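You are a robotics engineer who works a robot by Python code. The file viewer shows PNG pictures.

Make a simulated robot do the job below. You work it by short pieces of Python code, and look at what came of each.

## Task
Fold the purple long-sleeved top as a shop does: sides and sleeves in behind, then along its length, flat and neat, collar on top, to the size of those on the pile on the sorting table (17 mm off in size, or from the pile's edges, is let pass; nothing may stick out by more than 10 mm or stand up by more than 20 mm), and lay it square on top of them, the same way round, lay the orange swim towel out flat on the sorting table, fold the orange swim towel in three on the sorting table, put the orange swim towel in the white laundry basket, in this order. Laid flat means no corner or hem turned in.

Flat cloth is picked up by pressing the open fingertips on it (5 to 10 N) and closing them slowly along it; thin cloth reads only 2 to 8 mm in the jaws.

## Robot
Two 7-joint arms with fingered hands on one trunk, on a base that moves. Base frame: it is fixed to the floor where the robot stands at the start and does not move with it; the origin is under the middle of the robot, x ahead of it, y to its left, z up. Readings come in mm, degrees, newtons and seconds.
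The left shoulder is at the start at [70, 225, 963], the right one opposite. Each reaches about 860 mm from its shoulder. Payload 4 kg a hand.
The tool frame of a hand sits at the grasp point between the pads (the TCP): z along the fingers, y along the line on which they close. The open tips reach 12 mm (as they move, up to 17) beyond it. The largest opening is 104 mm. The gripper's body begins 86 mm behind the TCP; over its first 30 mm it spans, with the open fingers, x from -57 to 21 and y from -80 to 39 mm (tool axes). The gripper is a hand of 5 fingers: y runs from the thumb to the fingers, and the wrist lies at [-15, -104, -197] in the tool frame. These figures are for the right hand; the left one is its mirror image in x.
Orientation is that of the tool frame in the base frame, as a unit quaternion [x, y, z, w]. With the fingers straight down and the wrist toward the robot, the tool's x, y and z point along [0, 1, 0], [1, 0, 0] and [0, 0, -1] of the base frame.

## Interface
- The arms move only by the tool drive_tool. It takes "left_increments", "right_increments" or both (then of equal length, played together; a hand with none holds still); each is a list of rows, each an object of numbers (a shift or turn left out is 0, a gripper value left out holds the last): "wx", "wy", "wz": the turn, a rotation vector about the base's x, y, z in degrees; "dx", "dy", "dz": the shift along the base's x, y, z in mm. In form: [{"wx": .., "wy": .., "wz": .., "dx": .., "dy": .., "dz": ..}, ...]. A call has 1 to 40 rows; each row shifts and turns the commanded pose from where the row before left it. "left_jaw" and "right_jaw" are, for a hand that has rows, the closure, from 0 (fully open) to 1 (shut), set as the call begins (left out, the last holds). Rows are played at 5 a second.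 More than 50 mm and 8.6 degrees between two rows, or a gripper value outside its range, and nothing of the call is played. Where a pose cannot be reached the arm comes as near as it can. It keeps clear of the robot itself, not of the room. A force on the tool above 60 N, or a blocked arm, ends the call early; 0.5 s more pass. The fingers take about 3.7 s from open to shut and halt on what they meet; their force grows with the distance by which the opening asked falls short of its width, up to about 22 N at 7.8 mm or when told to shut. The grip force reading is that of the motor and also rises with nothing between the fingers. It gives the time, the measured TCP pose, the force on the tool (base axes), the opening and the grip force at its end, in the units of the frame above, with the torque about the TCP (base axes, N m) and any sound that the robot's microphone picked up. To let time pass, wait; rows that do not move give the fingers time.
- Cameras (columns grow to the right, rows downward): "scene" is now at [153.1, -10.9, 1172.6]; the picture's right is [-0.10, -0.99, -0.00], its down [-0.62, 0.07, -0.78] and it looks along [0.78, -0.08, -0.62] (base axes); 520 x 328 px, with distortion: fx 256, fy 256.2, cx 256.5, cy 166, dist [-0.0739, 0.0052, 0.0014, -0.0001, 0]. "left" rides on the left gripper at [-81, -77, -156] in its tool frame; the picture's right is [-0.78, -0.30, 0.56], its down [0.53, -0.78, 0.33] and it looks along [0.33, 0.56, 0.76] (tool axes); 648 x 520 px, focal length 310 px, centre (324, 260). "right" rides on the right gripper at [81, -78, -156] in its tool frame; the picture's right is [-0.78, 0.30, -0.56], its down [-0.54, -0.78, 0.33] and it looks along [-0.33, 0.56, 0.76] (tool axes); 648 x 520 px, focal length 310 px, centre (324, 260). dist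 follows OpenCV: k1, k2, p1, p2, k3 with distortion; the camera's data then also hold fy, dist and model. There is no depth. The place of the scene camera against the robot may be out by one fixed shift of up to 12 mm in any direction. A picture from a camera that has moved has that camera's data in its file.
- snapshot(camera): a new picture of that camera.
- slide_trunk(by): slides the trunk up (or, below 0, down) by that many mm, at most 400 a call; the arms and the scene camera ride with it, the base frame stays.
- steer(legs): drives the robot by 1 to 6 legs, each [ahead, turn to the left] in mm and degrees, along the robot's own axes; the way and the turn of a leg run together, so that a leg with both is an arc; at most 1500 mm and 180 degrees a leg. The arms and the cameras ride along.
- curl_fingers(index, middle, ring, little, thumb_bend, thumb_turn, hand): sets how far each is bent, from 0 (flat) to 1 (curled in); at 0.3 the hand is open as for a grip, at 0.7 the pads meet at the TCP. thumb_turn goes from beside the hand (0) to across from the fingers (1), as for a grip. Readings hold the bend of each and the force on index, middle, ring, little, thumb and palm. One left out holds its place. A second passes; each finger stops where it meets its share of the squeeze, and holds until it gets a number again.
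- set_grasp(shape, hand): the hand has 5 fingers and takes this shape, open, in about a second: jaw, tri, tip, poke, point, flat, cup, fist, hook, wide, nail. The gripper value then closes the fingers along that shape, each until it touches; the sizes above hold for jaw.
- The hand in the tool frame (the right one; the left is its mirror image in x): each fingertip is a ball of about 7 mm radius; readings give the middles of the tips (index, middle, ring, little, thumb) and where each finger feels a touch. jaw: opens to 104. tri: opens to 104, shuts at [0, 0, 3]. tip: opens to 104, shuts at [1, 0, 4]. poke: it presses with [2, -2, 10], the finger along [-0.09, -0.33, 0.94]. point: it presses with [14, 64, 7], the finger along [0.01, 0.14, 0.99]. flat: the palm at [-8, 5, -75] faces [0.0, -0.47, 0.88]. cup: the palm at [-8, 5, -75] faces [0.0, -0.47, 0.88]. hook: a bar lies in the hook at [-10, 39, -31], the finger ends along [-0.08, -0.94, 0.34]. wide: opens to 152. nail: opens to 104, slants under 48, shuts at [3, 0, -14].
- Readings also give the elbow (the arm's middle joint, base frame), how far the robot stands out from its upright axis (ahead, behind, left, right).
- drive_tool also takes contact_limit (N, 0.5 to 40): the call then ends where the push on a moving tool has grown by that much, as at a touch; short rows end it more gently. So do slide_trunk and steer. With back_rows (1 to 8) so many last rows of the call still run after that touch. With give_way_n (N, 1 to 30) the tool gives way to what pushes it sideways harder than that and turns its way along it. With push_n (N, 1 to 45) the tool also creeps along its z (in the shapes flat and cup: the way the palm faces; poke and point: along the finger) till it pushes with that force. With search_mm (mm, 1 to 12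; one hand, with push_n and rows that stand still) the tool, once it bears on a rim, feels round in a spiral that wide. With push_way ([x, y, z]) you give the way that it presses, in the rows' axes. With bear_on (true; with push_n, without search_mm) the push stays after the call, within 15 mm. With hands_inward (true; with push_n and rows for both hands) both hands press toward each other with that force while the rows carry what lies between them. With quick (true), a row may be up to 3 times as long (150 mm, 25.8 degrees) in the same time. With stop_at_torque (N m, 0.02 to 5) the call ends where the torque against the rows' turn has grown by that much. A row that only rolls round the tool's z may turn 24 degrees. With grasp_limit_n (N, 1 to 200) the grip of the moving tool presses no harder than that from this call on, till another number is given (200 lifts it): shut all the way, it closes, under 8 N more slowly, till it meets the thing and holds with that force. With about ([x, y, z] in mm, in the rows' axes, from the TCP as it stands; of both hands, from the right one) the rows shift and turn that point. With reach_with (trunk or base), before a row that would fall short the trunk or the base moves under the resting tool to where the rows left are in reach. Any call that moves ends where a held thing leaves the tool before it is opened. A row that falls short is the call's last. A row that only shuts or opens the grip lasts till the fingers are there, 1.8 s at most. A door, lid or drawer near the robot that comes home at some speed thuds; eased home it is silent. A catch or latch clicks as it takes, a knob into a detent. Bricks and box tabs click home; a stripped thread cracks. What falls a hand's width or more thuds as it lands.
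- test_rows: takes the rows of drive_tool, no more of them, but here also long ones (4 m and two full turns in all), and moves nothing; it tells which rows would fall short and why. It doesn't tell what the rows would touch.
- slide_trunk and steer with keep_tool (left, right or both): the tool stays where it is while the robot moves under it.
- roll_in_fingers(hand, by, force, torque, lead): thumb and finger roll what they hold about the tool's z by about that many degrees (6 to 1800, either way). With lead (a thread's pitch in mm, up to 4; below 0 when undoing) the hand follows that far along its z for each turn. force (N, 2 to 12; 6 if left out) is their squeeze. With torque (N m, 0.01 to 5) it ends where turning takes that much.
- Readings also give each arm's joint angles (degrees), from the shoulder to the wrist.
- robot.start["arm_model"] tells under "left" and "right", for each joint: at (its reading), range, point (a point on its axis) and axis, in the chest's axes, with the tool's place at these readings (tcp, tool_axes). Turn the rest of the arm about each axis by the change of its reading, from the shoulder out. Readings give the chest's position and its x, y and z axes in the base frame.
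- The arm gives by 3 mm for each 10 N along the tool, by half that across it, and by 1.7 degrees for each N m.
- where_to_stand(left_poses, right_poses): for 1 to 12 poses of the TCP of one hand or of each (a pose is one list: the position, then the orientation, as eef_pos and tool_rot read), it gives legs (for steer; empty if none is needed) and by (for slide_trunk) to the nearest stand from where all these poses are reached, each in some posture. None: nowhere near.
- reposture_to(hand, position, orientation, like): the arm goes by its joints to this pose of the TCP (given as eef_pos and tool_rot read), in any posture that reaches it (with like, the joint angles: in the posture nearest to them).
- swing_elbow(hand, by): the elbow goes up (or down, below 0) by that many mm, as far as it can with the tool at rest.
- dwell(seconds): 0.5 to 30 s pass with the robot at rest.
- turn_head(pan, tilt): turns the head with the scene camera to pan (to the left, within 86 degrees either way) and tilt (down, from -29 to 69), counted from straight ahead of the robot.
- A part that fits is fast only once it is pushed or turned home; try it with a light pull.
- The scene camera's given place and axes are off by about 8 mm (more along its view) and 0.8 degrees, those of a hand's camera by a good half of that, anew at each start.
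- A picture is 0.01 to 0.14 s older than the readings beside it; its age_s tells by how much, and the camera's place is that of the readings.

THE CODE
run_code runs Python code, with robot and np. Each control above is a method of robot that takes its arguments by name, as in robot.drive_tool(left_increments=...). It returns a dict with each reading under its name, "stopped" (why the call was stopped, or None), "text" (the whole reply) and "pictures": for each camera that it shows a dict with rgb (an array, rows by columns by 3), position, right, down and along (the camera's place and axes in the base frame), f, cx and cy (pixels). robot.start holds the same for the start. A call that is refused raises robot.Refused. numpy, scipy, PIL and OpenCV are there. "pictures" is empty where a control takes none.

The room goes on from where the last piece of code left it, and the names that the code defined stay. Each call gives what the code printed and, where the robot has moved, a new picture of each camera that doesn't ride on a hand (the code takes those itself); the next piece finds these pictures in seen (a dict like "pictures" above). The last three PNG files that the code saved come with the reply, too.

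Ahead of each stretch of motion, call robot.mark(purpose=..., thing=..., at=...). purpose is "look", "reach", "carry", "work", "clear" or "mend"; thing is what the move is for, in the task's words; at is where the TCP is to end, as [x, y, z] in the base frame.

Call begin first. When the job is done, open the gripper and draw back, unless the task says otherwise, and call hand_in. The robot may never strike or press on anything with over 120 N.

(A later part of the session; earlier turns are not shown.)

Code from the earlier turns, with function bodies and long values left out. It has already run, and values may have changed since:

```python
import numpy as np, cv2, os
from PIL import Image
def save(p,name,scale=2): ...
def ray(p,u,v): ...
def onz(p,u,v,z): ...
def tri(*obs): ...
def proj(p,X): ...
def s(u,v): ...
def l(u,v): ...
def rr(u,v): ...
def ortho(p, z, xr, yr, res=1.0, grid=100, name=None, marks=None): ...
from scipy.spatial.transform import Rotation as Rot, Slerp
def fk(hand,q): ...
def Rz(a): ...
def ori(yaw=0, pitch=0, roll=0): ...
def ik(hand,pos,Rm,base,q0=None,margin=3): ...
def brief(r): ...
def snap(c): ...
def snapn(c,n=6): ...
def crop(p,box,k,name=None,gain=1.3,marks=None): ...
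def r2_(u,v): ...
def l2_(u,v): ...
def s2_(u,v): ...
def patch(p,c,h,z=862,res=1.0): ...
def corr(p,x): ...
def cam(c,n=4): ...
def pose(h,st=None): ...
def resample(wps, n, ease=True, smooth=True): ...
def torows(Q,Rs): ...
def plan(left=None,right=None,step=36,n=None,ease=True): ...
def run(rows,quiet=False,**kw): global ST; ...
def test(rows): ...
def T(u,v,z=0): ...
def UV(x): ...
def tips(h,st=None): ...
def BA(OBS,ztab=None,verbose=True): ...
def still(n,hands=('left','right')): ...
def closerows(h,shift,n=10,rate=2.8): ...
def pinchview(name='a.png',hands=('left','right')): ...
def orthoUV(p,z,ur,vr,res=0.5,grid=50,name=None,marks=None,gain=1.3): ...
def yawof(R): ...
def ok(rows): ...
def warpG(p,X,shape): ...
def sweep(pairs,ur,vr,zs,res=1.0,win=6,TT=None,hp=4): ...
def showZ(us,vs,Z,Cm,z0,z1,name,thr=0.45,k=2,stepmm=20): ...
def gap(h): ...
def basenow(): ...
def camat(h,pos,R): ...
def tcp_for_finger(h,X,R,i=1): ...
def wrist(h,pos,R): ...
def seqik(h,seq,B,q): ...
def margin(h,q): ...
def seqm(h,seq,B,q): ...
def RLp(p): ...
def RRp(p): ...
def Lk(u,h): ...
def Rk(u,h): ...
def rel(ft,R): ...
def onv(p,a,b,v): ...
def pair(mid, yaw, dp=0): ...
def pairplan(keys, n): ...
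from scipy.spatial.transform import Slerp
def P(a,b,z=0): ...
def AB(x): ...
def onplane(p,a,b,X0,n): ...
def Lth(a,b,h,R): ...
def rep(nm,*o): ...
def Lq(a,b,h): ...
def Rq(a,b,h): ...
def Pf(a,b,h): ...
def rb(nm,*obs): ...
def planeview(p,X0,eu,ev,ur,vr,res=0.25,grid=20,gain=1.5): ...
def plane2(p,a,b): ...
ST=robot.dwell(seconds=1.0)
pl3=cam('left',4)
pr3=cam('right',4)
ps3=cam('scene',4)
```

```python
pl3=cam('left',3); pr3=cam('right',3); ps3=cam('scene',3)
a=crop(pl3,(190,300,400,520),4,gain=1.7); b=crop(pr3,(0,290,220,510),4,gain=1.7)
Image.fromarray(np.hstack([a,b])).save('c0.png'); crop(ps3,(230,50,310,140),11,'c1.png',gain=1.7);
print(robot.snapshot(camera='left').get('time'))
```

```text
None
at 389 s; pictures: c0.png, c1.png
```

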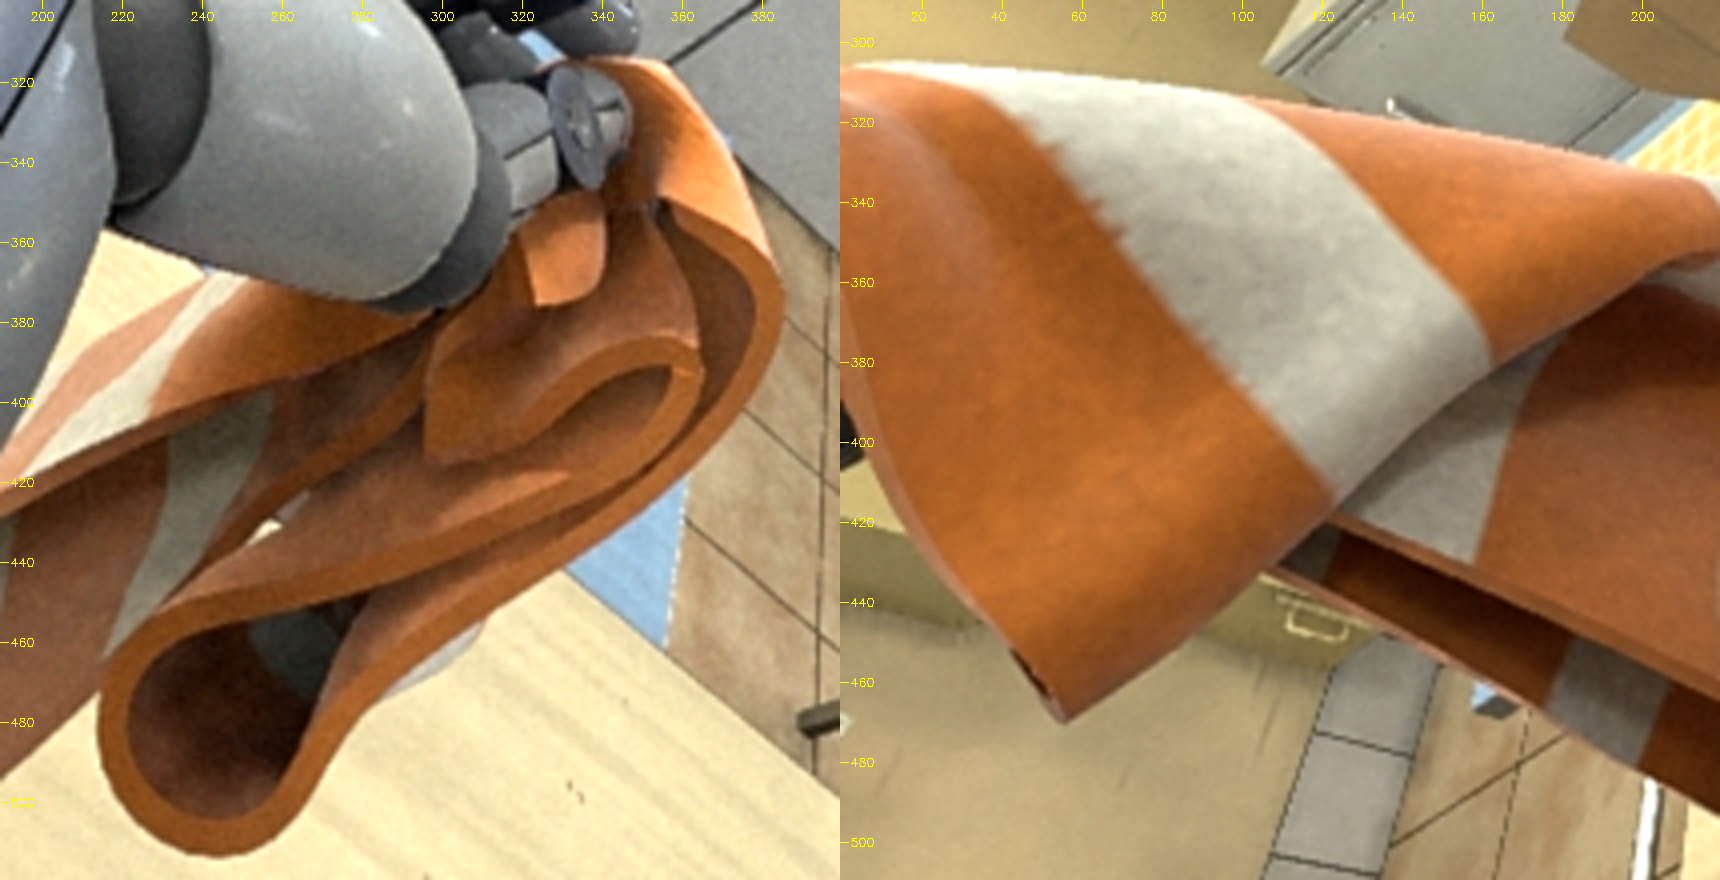

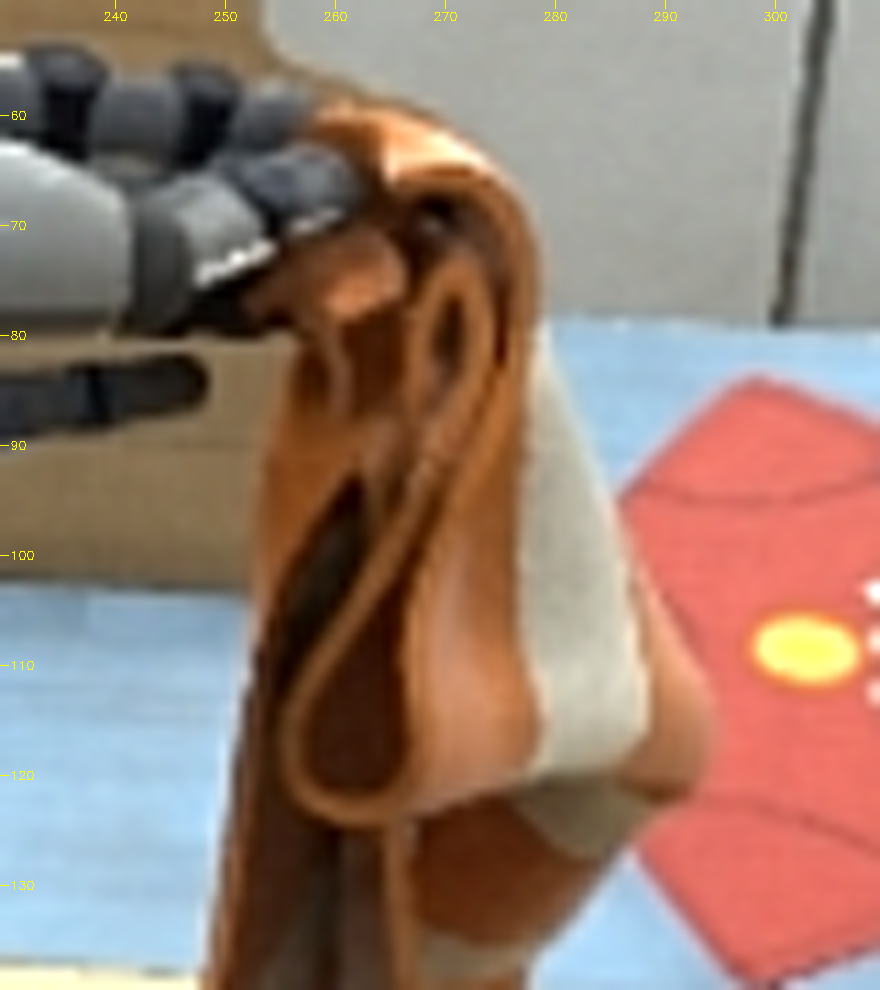

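```python
rb('loop bottom',(ps3,262,123.5),(pr3,55,468),(pl3,226,503))
rb('loop centre',(ps3,261.5,115),(pl3,243,482))
rb('L1 wall',(ps3,267,114),(pl3,265,495))
rb('L2 wall',(ps3,256,114),(pl3,225,460))
rb('neck',(ps3,269.5,94),(pl3,328,427))
rb('L2 arch',(ps3,271.5,73.5),(pl3,361,389))
rb('B',(ps3,260.5,87),(pl3,296,413))
rb('A',(ps3,260,78),(pl3,323,376))
rb('white1 bottom',(ps3,277.5,120),(pr3,122,414))
rb('white2 bottom',(ps3,286,119.5),(pr3,162,380))
print(np.round(tips('left')))
print(ps3['position'],pl3['position'],pr3['position'])
```

```text
loop bottom [ 806.  -55. 1298.] [0.5, 1.2, 1.4]
loop centre [ 810.  -52. 1317.] [0.2, 0.7]
L1 wall [ 808.  -64. 1322.] [0.2, 0.8]
L2 wall [ 816.  -40. 1313.] [0.7, 2.5]
neck [ 836.  -68. 1353.] [2.2, 7.8]
L2 arch [ 850.  -67. 1383.] [0.5, 1.7]
B [ 830.  -47. 1363.] [1.9, 6.9]
A [ 847.  -46. 1375.] [0.3, 1.0]
white1 bottom [ 834.  -85. 1284.] [1.1, 3.1]
white2 bottom [ 857. -103. 1270.] [0.3, 0.7]
[[ 889.  -36. 1387.]
 [ 888.  -34. 1368.]
 [ 882.  -29. 1355.]
 [ 874.  -17. 1342.]
 [ 878.  -41. 1378.]]
[ 414.4  -80.7 1635.8] [ 731.2   25.9 1489.2] [ 678.4 -311.8 1377.9]
at 389 s; pictures: none, as the robot has not moved
```

```python
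a=crop(ps3,(215,130,300,240),8,gain=1.5); b=crop(pr3,(220,344,440,520),5,gain=1.5)
Image.fromarray(np.hstack([a,b])).save('c0.png'); crop(pl3,(0,380,220,520),4,'c1.png',gain=1.7);
rb('spine bottom',(ps3,270.5,185),(pr3,369,428))
for z_ in (880,900,920): print(z_,'D',np.round(onz(ps3,266,227,z_)),'C',np.round(onz(ps3,237,213,z_)))
```

```text
spine bottom [964. -79. 865.] [1.2, 2.8]
880 D [792. -72. 880.] C [834.  28. 880.]
900 D [782. -73. 900.] C [823.  25. 900.]
920 D [772. -73. 920.] C [812.  22. 920.]
at 389 s; pictures: c0.png, c1.png
```

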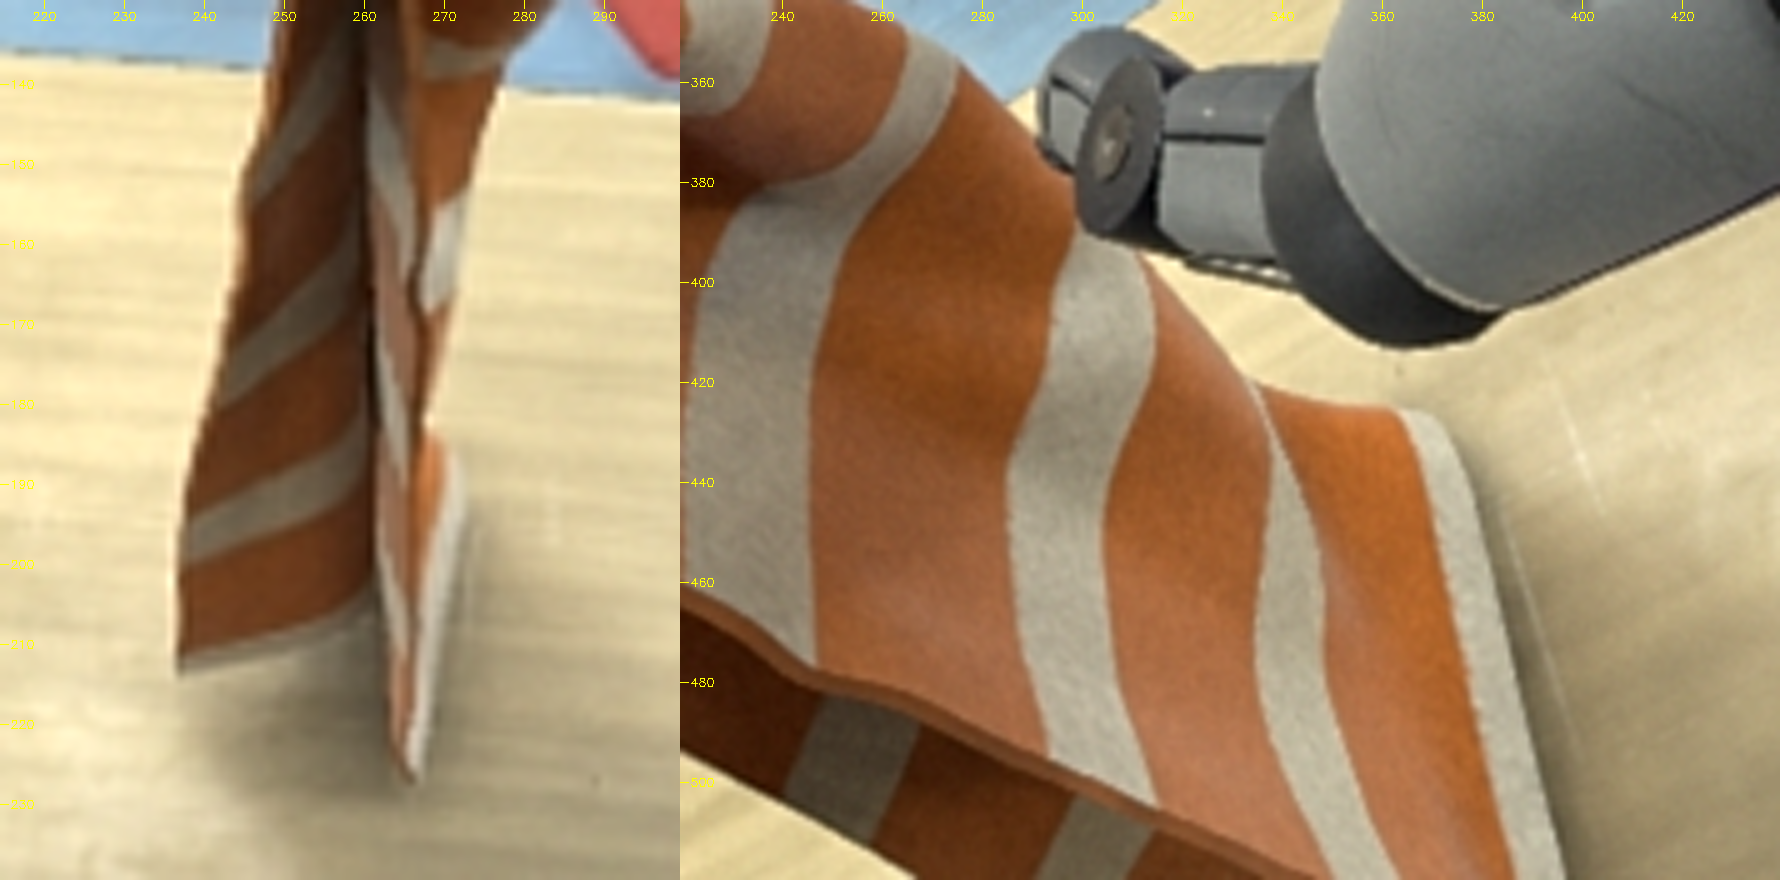

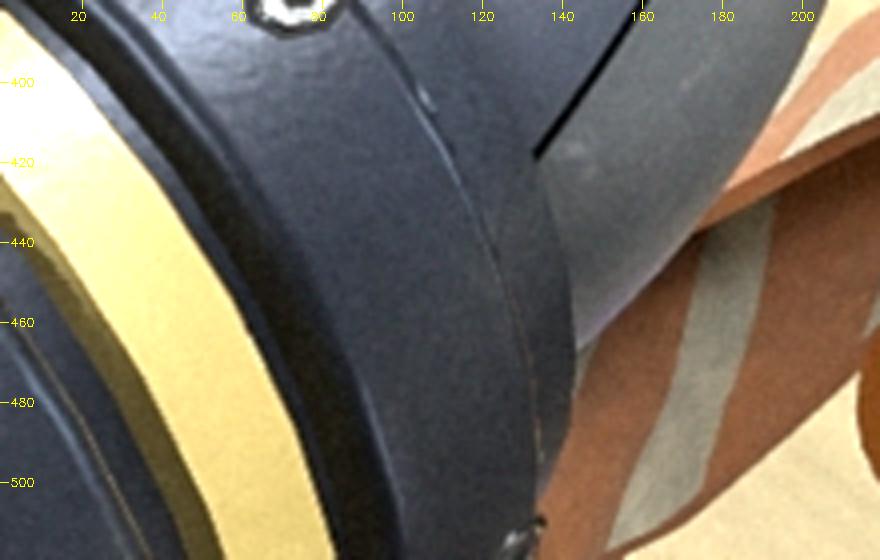

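```python
B=basenow(); qL=np.array(ST['left_joint angles']); qR=np.array(ST['right_joint angles'])
RD=ori(90,0,-90); RLa=pose('left')[1]
Lw=[((915,-33,1525),RLa)]
Rw=[((790,-230,1180),ori(-10,10,25)),((770,-170,1110),ori(45,15,-35)),((750,-90,1055),RD)]
print(seqm('left',[(i,p_,R_) for i,(p_,R_) in enumerate(Lw)],B,qL)); print(seqm('right',[(i,p_,R_) for i,(p_,R_) in enumerate(Rw)],B,qR))
R0_=pose('right')[1]; print('geodesic',np.degrees(Rot.from_matrix(RD@R0_.T).magnitude()),np.round(Rot.from_matrix(RD@R0_.T).as_rotvec(degrees=True)))
sl=Slerp([0,1],Rot.from_matrix([R0_,RD]))
for t_ in (.25,.5,.75): print(np.round(sl(t_).as_matrix().T,2).tolist())
```

```text
[(0, 0, 30, 113, 103)]
[(0, 0, 15, 128, 104), (1, 0, 19, 124, 65), (2, 0, 3, 101, 45)]
geodesic 173.19197169871742 [-153.  -79.   20.]
[[-0.18, 0.76, 0.62], [0.75, -0.3, 0.59], [0.63, 0.57, -0.52]]
[[-0.36, 0.93, -0.07], [0.5, 0.26, 0.83], [0.79, 0.26, -0.55]]
[[-0.29, 0.62, -0.73], [0.19, 0.79, 0.59], [0.94, 0.03, -0.34]]
at 389 s; pictures: none, as the robot has not moved
```

```python
Rw=[((780,-235,1170),sl(.4).as_matrix()),((760,-170,1100),sl(.75).as_matrix()),((750,-95,1052),RD)]
q=qR
for p_,R_ in Rw+[((835,-75,1045),RD)]:
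    q,e,ea=ik('right',p_,R_,B,q); print(np.round(q),round(e),round(ea), np.round(wrist('right',p_,R_)))
rows=plan(left=Lw,right=Rw,step=33); print(len(rows['left_increments']),ok(rows))
rows_=plan(right=Rw+[((835,-75,1045),RD)],step=33); print(ok(rows_))
```

```text
[ 41.  61. -87. 125. -58. -54. 126.] 0 0 [ 579. -328. 1197.]
[ 41.  46. -99. 113. -75. -57.  73.] 0 0 [ 560. -267. 1117.]
[  41.   31. -106.  101.  -73.  -56.   31.] 0 0 [ 553. -199. 1067.]
[  47.   24. -103.   86.  -72.  -49.   40.] 0 0 [ 638. -179. 1060.]
29 True
True
at 389 s; pictures: scene
```

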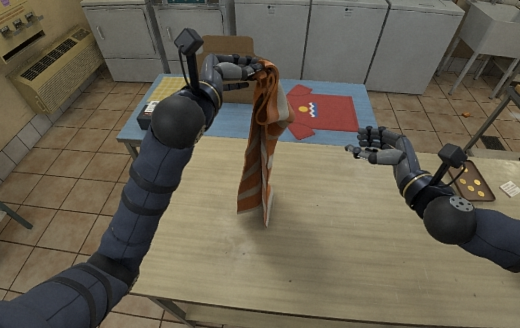

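```python
robot.mark(purpose='reach',thing='orange swim towel',at=[750,-95,1052])
rows=plan(left=Lw,right=Rw,n=27)
if ok(rows): run(rows,right_jaw=0.45)
print(gap('left'))
pr3=cam('right',2); ps3=cam('scene',2); pl3=cam('left',2)
save(pr3,'r.png',2); crop(ps3,(200,0,360,260),4,'c1.png'); crop(pl3,(190,300,400,520),4,'c0.png',gain=1.5);
```

```text
t 394.5 stop None base [277.1, -94.0, -0.2] chest [278.8, -92.7, 1436.2]
  left [ 914.6  -32.9 1525.1] [0.327, 0.695, -0.273, 0.579] F [ 3.1  1.8 -3.9] w 0.0 gf 22.0 ff [0.0, 0.0, 0.0, 0.0, 0.0, 0.0] q [59, 14, -26, 114, 13, -81, 110]
  right [ 749.2  -95.1 1051.7] [0.002, 0.708, -0.001, 0.707] F [2.3 2.5 1.7] w 55.2 gf 0.1 ff [0.0, 0.0, 0.1, 0.0, 0.0, 0.0] q [35, 32, -98, 101, -76, -51, 29]
12.0
at 395 s; pictures: scene, r.png, c1.png, c0.png
```

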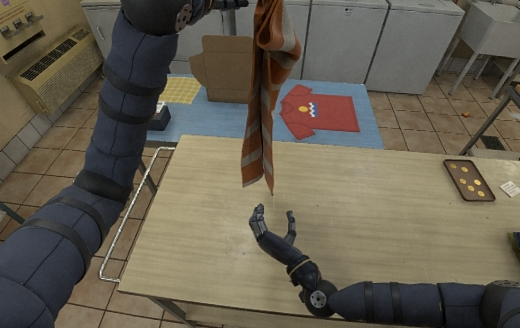

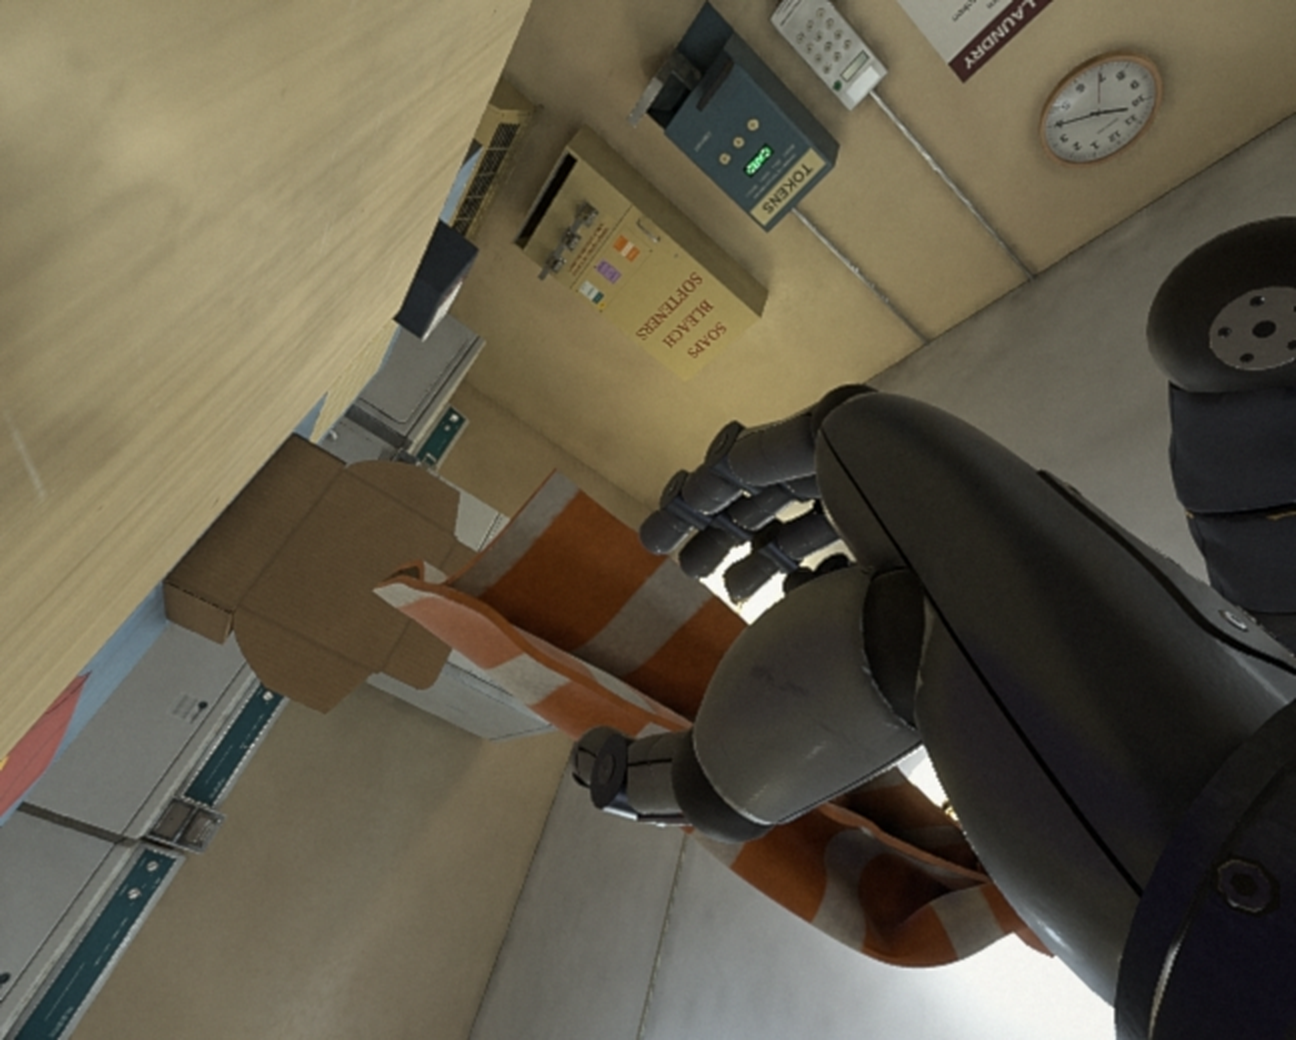

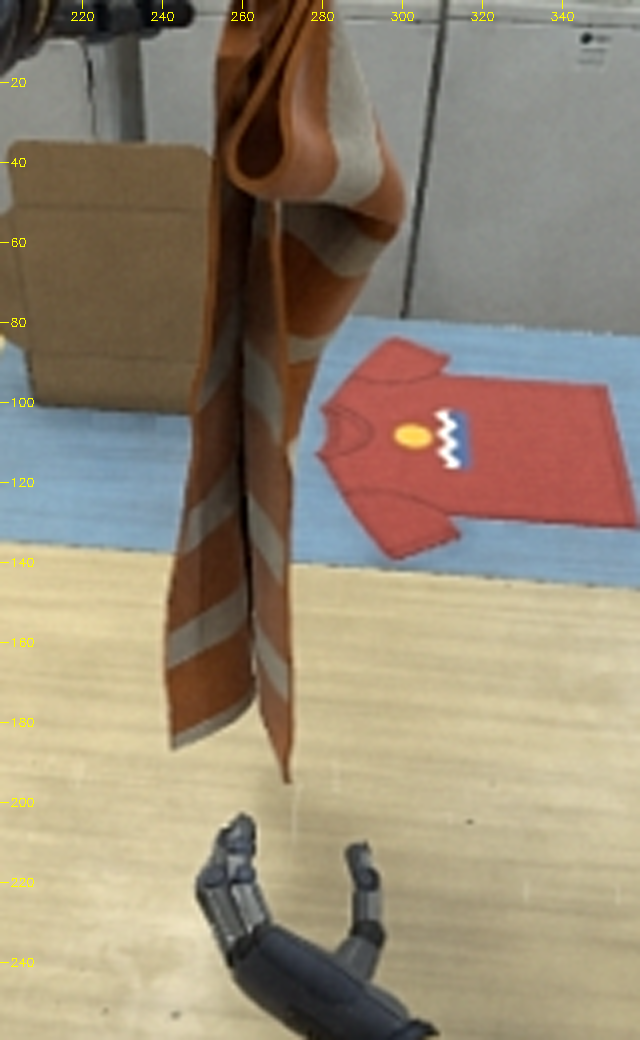

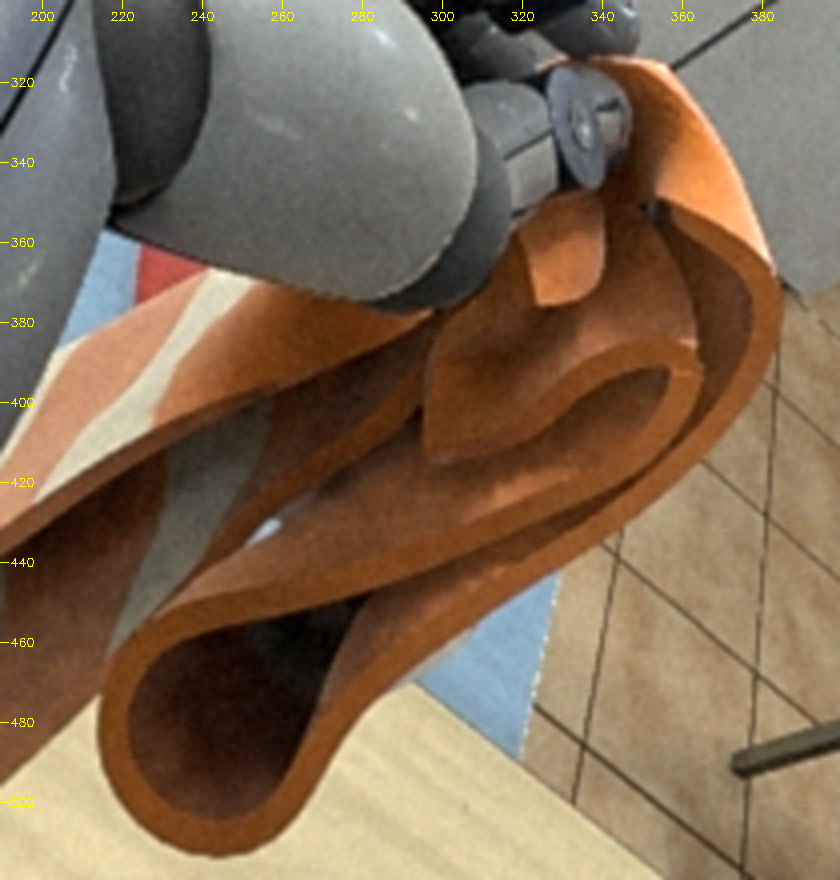

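```python
pr3=cam('right',2); ps3=cam('scene',2)
a=crop(ps3,(230,130,300,230),8,gain=1.4); b=crop(pr3,(170,220,370,380),5,gain=1.7)
Image.fromarray(np.hstack([a,b])).save('c0.png')
rb('D',(ps3,271,195),(pr3,187,295)); rb('C',(ps3,242.5,186.5),(pr3,278,234))
rb('D edge stripe',(ps3,271.5,175),(pr3,265,324)); print(np.round(tips('right')))
```

```text
D [849. -86. 984.] [1.5, 6.2]
C [ 842.    2. 1025.] [0.3, 1.0]
D edge stripe [ 865.  -77. 1057.] [0.7, 2.2]
[[ 753.  -60. 1046.]
 [ 754.  -59. 1062.]
 [ 749.  -59. 1080.]
 [ 738.  -57. 1094.]
 [ 752. -131. 1051.]]
at 395 s; pictures: c0.png
```

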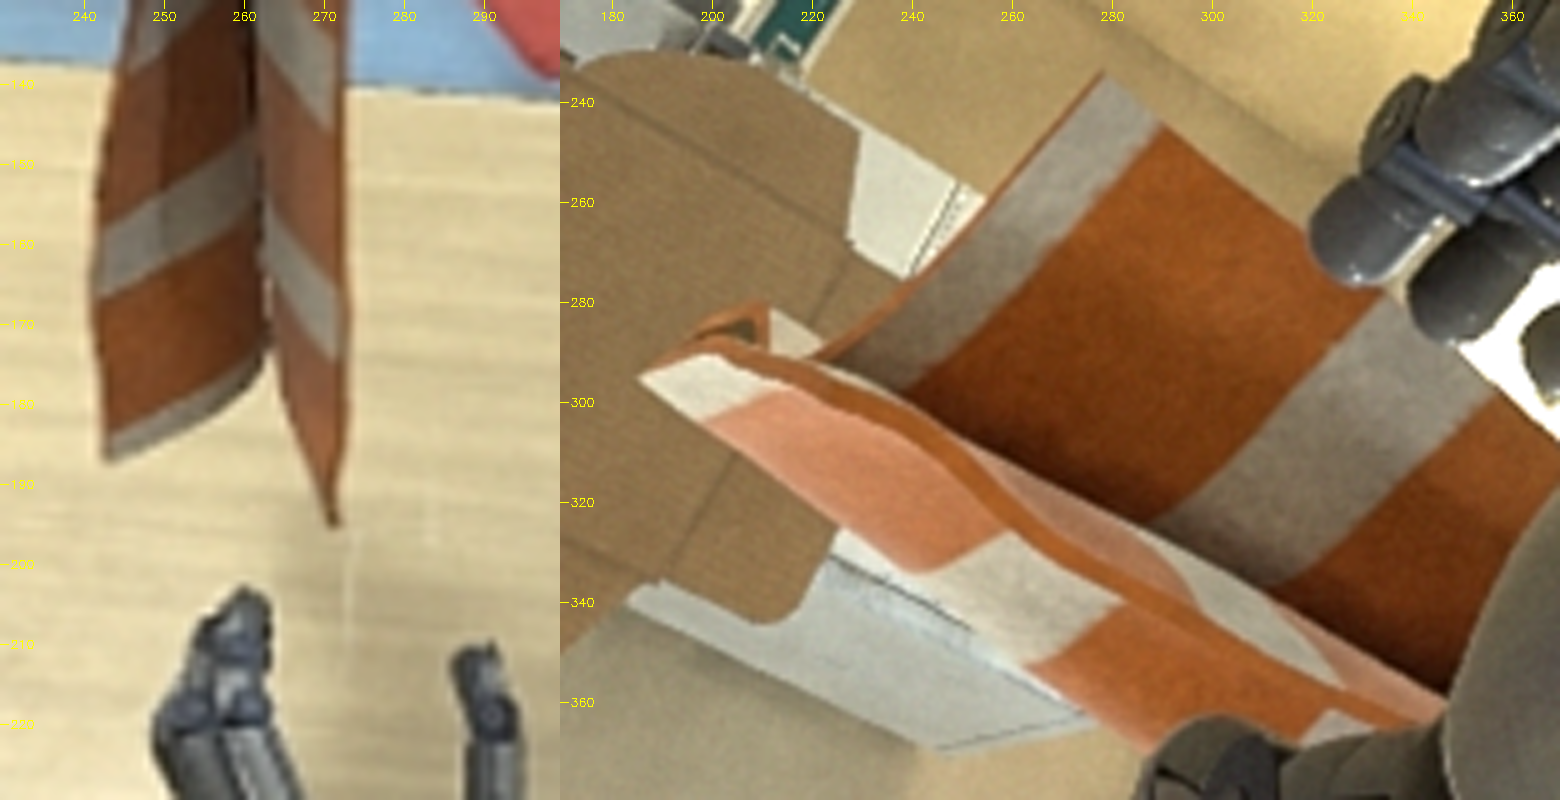

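```python
D=rb('D',(ps3,271.3,195),(pr3,200,288.5)); rb('stripe lo',(ps3,272,175),(pr3,261,324)); rb('stripe hi',(ps3,272.5,166),(pr3,284,338))
rb('spine',(ps3,263.5,174),(pr3,186,295))
rb('thumb check',(ps3,289.5,213),(pr3,294,381)); print(np.round(tips('right')[4]))
```

```text
D [843. -83. 990.] [0.2, 0.6]
stripe lo [ 867.  -78. 1055.] [0.8, 2.4]
stripe hi [ 876.  -78. 1085.] [1.0, 3.1]
spine [926. -59. 987.] [2.1, 6.7]
thumb check [ 752. -134. 1049.] [0.6, 3.3]
[ 752. -131. 1051.]
at 395 s; pictures: none, as the robot has not moved
```

```python
robot.mark(purpose='reach',thing='orange swim towel',at=[869,-81,1003])
rows=plan(right=[((810,-84,1008),RD),((869,-81,1003),RD)],step=20)
if ok(rows): run(rows)
pr3=cam('right',2); ps3=cam('scene',2)
a=crop(ps3,(230,130,310,230),8,gain=1.4); b=crop(pr3,(220,240,380,400),5,gain=1.9)
Image.fromarray(np.hstack([a,b])).save('c0.png')
```

```text
t 397.4 stop None base [277.1, -94.0, -0.2] chest [279.1, -92.8, 1436.5]
  left [ 914.9  -33.  1524.9] [0.327, 0.695, -0.273, 0.579] F [ 3.7  1.9 -3.9] w 0.0 gf 22.0 ff [0.1, 0.0, 0.0, 0.0, 0.1, 0.1] q [59, 14, -26, 114, 13, -81, 110]
  right [ 869.  -80. 1003.] [0.0, 0.708, 0.002, 0.706] F [1.4 2.6 1.3] w 55.2 gf 0.1 ff [0.0, 0.0, 0.0, 0.0, 0.0, 0.1] q [42, 20, -98, 71, -85, -44, 53]
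at 398 s; pictures: scene, c0.png
```

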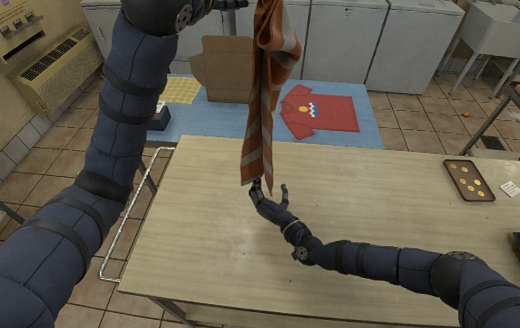

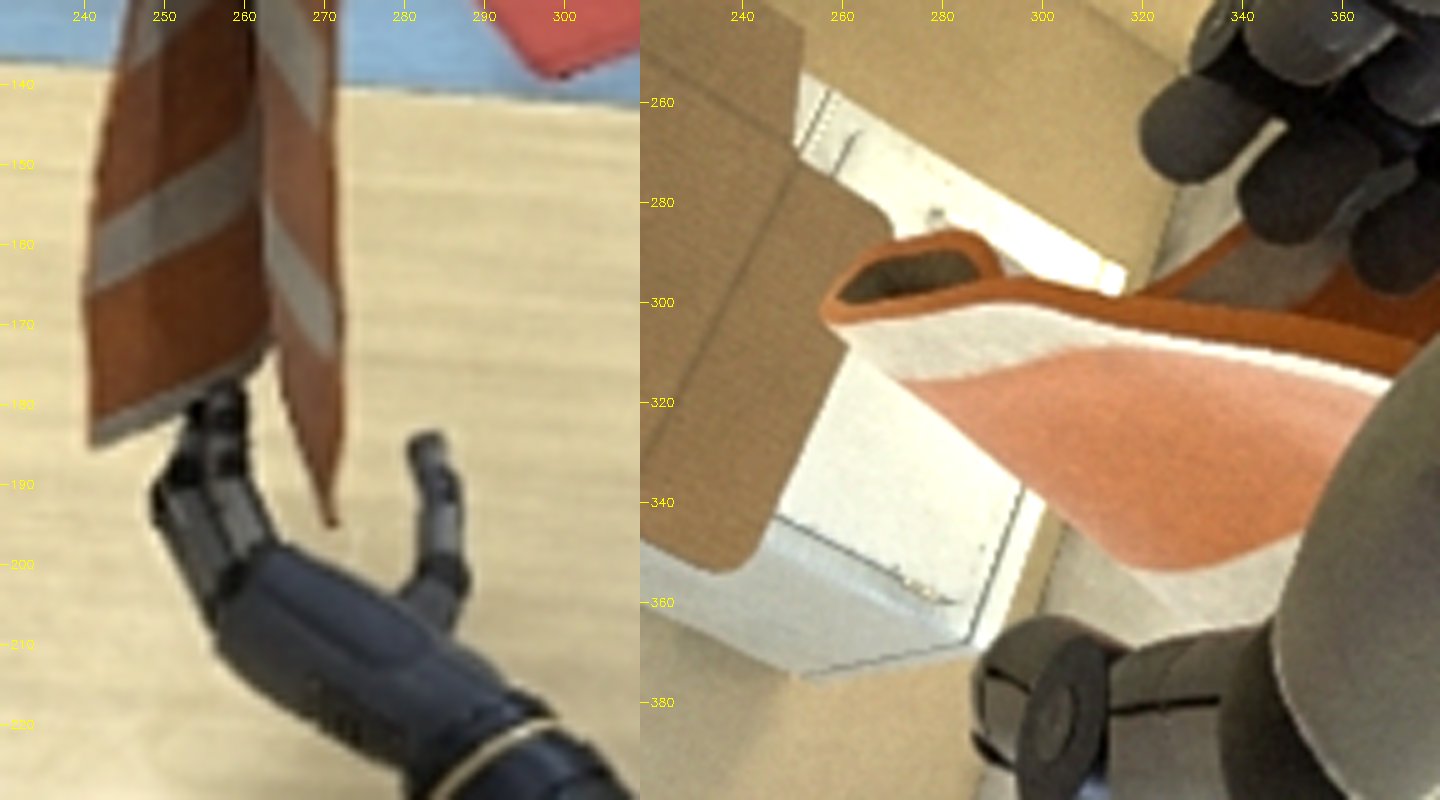

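```python
robot.mark(purpose='work',thing='orange swim towel',at=[869,-79,1004])
r=run({'right_increments':[dict(dy=1.0,dz=0.5)]*2+[dict(dx=0)]*8},right_jaw=1.0)
print(gap('right'),ST['right_fingertips'])
pr3=cam('right',2); ps3=cam('scene',2)
a=crop(ps3,(230,130,310,230),8,gain=1.4); b=crop(pr3,(220,240,380,400),5,gain=1.9)
Image.fromarray(np.hstack([a,b])).save('c0.png')
```

```text
t 400.0 stop None base [277.1, -94.0, -0.2] chest [279.0, -92.8, 1436.5]
  left [ 914.7  -33.1 1524.9] [0.327, 0.695, -0.273, 0.579] F [ 3.6  1.9 -3.8] w 0.0 gf 21.7 ff [0.0, 0.0, 0.1, 0.0, 0.0, 0.0] q [59, 14, -26, 114, 13, -81, 110]
  right [ 868.9  -78.  1003.9] [0.0, 0.708, 0.002, 0.706] F [1.4 2.8 1.8] w 0.0 gf 14.9 ff [0.0, 0.1, 0.0, 0.0, 0.0, 0.0] q [42, 19, -98, 71, -85, -44, 53]
15.6 [[4.8, 2.9, 4.3], [-10.6, 1.1, 5.2], [-27.9, -0.8, -0.4], [-43.3, 7.1, -11.5], [-0.3, -12.7, 4.2]]
at 400 s; pictures: scene, c0.png
```

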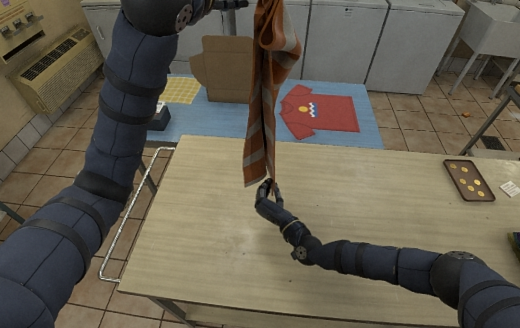

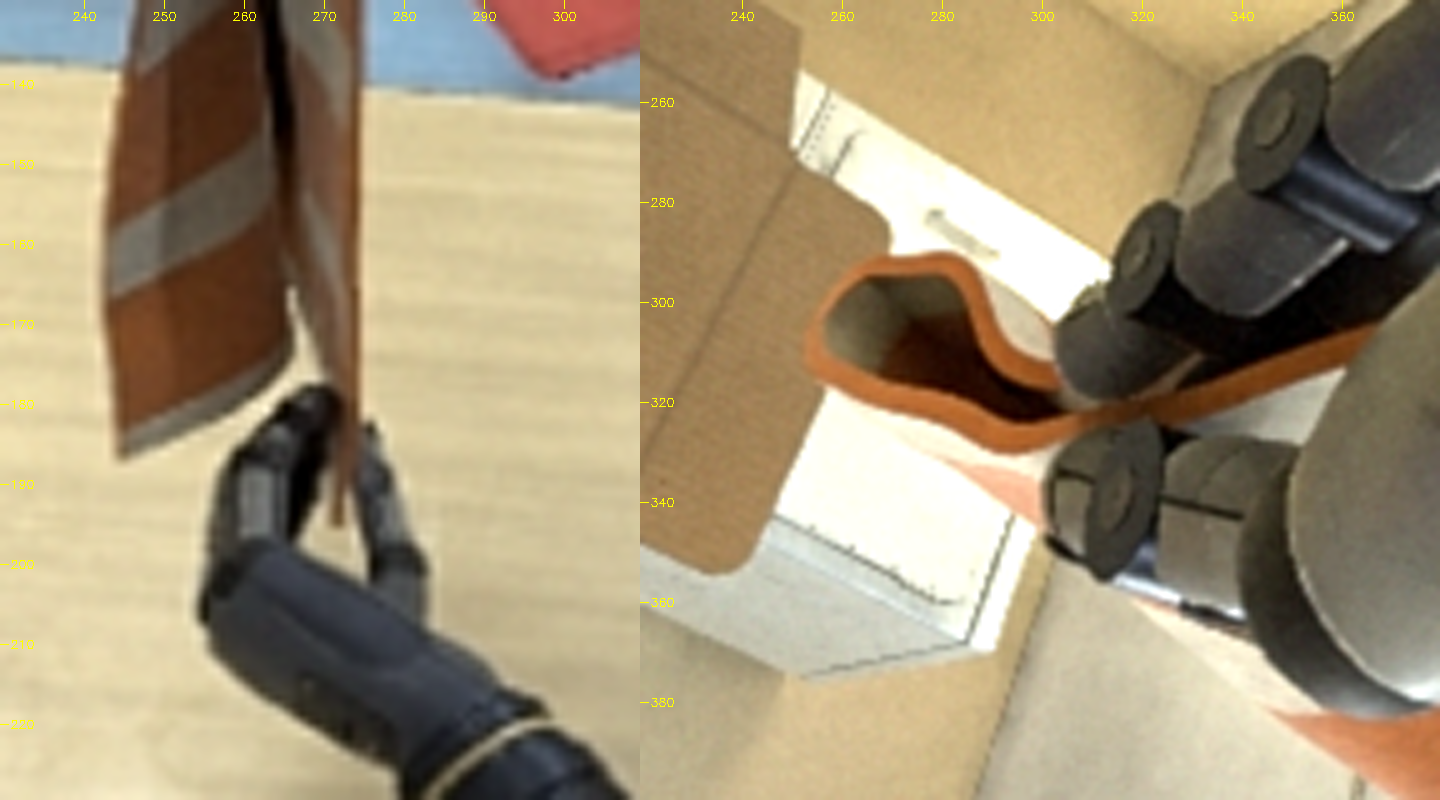

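```python
p_,R_=pose('right')
for u,v in [(296,327),(305,324),(315,322),(330,318),(345,314),(364,308)]:
    X=onplane(pr3,u,v,p_+R_@np.array([0,-5,0]),R_[:,1]); print((u,v),np.round(X),np.round(R_.T@(X-p_),1))
crop(pr3,(285,290,375,360),11,'c0.png',gain=2.2,marks=[p_+R_@np.array([x_,-5,z_]) for x_ in (0,10,20) for z_ in (-20,0)]);
```

```text
(296, 327) [ 893.  -83. 1000.] [ 3.7 -5.  24.2]
(305, 324) [ 882.  -83. 1000.] [ 3.6 -5.  13.2]
(315, 322) [ 872.  -83. 1001.] [ 2.4 -5.   3.5]
(330, 318) [ 858.  -83. 1002.] [  1.6  -5.  -10.8]
(345, 314) [ 845.  -83. 1003.] [  0.8  -5.  -23.6]
(364, 308) [ 830.  -83. 1003.] [  0.6  -5.  -38.6]
at 400 s; pictures: c0.png
```

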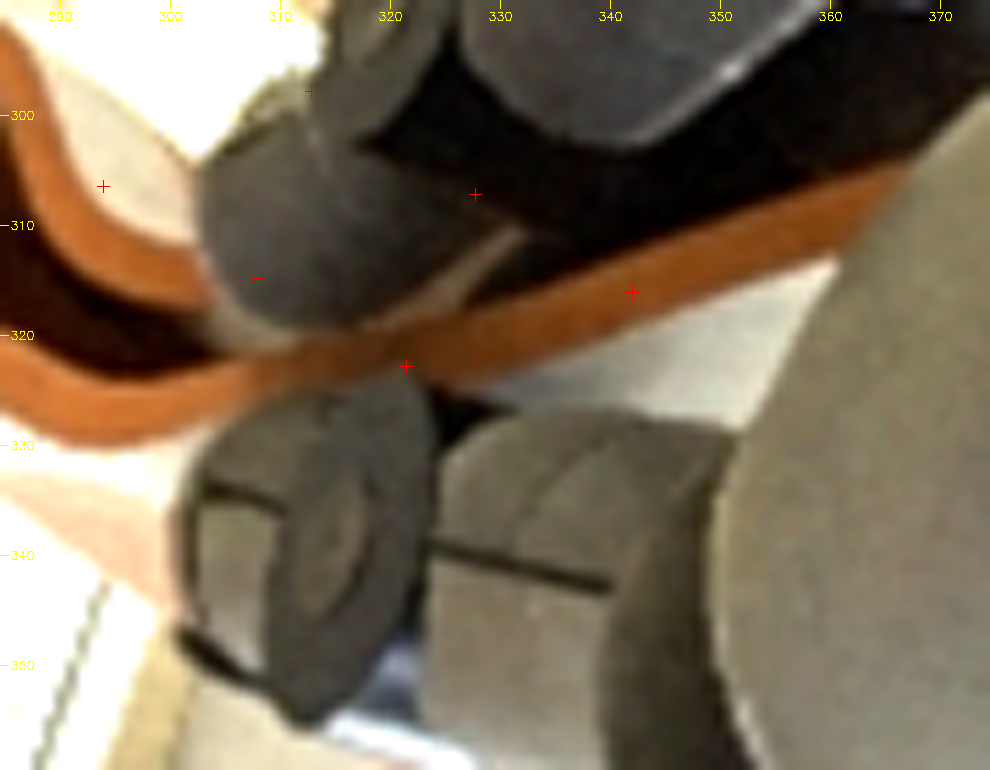

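```python
robot.mark(purpose='mend',thing='orange swim towel',at=[860,-78,1020])
r=run({'right_increments':[dict(dx=0)]*4+[dict(dx=-3,dz=5.3)]*3},right_jaw=0.76,quiet=True)
r=run({'right_increments':[dict(dx=0)]*6},right_jaw=1.0)
print(gap('right'),ST['right_fingertips'])
pr3=cam('right',2); ps3=cam('scene',2)
a=crop(ps3,(230,130,310,230),8,gain=1.4); b=crop(pr3,(220,240,380,400),5,gain=1.9)
Image.fromarray(np.hstack([a,b])).save('c0.png')
```

```text
t 405.0 stop None base [277.1, -94.0, -0.2] chest [279.0, -92.8, 1436.5]
  left [ 914.7  -33.1 1524.9] [0.327, 0.695, -0.273, 0.579] F [ 3.7  1.8 -3.9] w 0.0 gf 22.0 ff [0.0, 0.0, 0.0, 0.0, 0.0, 0.0] q [59, 14, -26, 114, 13, -81, 110]
  right [ 859.7  -77.9 1019.8] [0.0, 0.708, 0.002, 0.706] F [1.8 1.8 0.5] w 0.0 gf 21.8 ff [0.0, 0.1, 0.0, 0.0, 0.1, 0.1] q [42, 22, -96, 76, -82, -43, 48]
13.6 [[7.0, 2.9, 5.0], [-10.9, 2.2, 4.5], [-28.1, 0.8, 0.5], [-43.4, 2.3, -11.8], [-1.9, -10.7, 4.2]]
at 405 s; pictures: scene, c0.png
```

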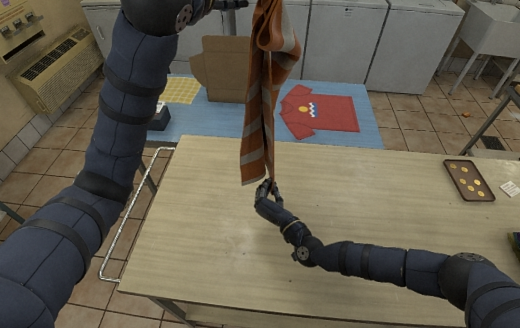

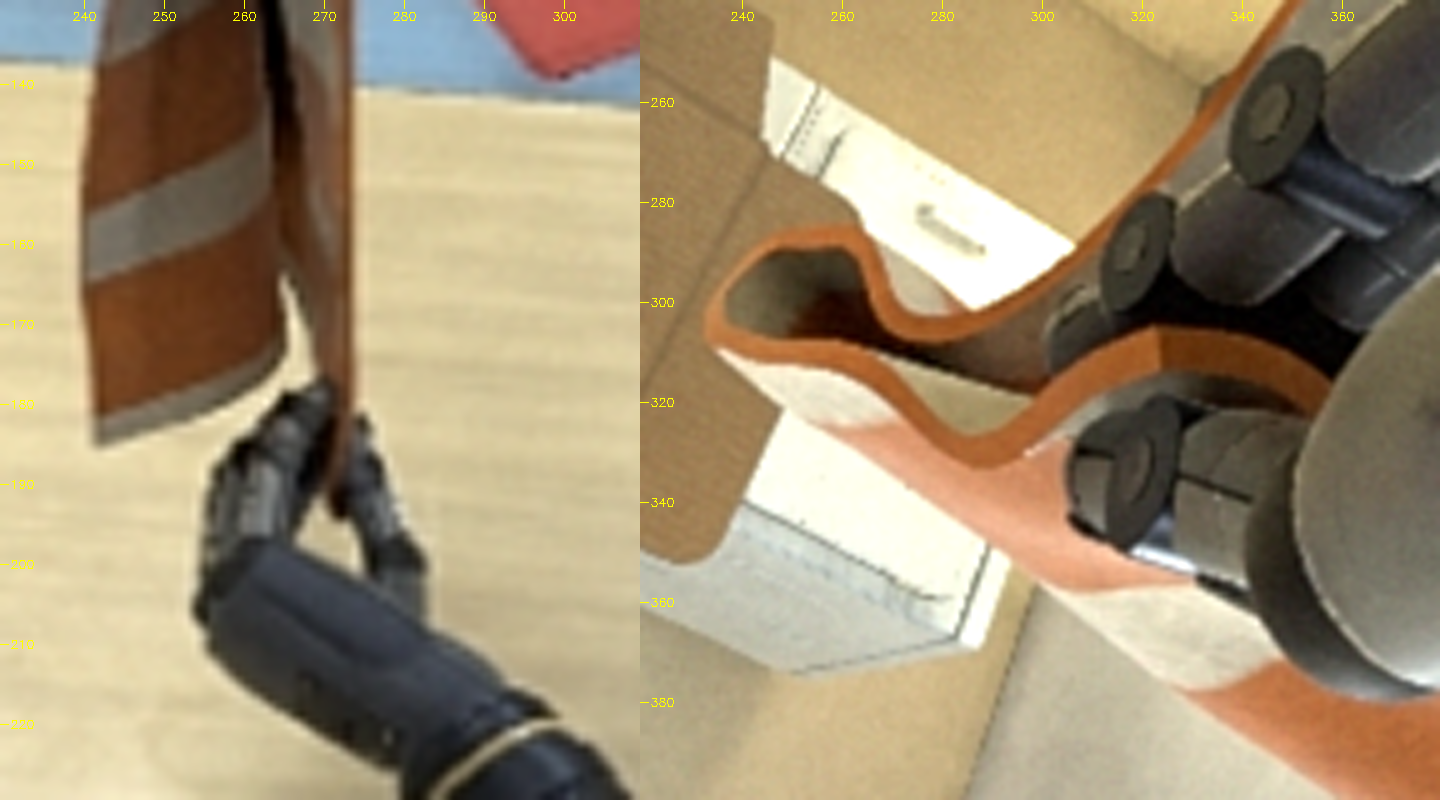

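```python
B=basenow(); qL=np.array(ST['left_joint angles']); qR=np.array(ST['right_joint angles'])
RR1=ori(-15,0,60)
Rw=[((850,-150,1110),ori(70,15,-25)),((840,-220,1280),ori(25,10,15)),((840,-220,1490),RR1)]
Lw=[((915,30,1450),ori(35,0,-80)),((900,120,1300),ori(25,0,-80))]
print(seqm('left',[(i,p_,R_) for i,(p_,R_) in enumerate(Lw)],B,qL)); print(seqm('right',[(i,p_,R_) for i,(p_,R_) in enumerate(Rw)],B,qR))
rows=plan(left=Lw,right=Rw,n=32)
def rowpath(h,rows):
    p_,R_=pose(h); out=[]
    for r_ in rows[h+'_increments']:
        p_=p_+np.array([r_.get(k,0) for k in ('dx','dy','dz')]); R_=Rot.from_rotvec([r_.get(k,0) for k in ('wx','wy','wz')],degrees=True).as_matrix()@R_; out.append((p_,R_))
    return out
a=rowpath('left',rows); b=rowpath('right',rows)
print([int(np.linalg.norm(x[0]-y[0])) for x,y in zip(a,b)], max(np.linalg.norm([r_[k] for k in ('wx','wy','wz')]) for r_ in rows['right_increments']))
print(ok(rows))
```

```text
[(0, 0, 27, 117, 103), (1, 0, 36, 107, 76)]
[(0, 0, 19, 103, 74), (1, 0, 33, 110, 44), (2, 0, 28, 115, 104)]
[506, 501, 495, 487, 479, 470, 459, 448, 435, 423, 410, 397, 385, 373, 361, 350, 341, 333, 328, 323, 319, 317, 318, 321, 327, 335, 344, 354, 364, 375, 385, 394] 6.903526686053484
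True
at 405 s; pictures: scene
```

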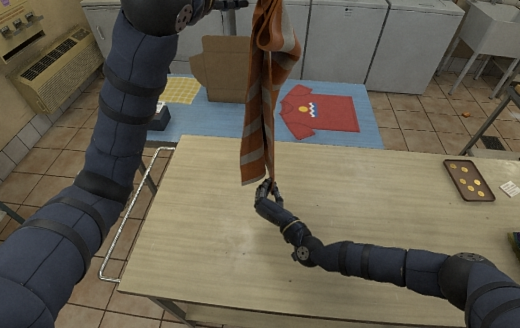

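```python
Lw=[((915,40,1420),ori(35,0,-80)),((900,80,1190),ori(20,0,-80))]
rows=plan(left=Lw,right=Rw,n=30)
a=rowpath('left',rows); b=rowpath('right',rows)
print([int(np.linalg.norm(x[0]-y[0])) for x,y in zip(a,b)])
robot.mark(purpose='work',thing='orange swim towel',at=[840,-220,1490])
if ok(rows): run(rows)
print(gap('left'),gap('right'))
ps3=cam('scene',2); crop(ps3,(130,0,400,260),4,'c1.png');
```

```text
[504, 497, 489, 479, 468, 456, 442, 428, 412, 396, 380, 364, 348, 333, 320, 310, 304, 300, 298, 298, 302, 310, 321, 335, 350, 367, 383, 399, 415, 428]
t 412.0 stop None base [277.1, -94.0, -0.2] chest [278.8, -92.8, 1436.1]
  left [ 899.6   79.8 1189.9] [0.439, 0.627, -0.369, 0.527] F [ 3.7  0.2 -2.9] w 0.0 gf 22.0 ff [0.0, 0.0, 0.1, 0.0, 0.1, 0.0] q [27, 50, -43, 96, 68, -4, 70]
  right [ 840.  -220.4 1490.4] [0.687, 0.53, 0.395, -0.301] F [ 1.3  3.7 -0.1] w 0.0 gf 22.3 ff [0.0, 0.1, 0.0, 0.0, 0.0, 0.0] q [119, 62, -99, 116, 80, -39, 103]
11.5 9.3
at 412 s; pictures: scene, c1.png
```

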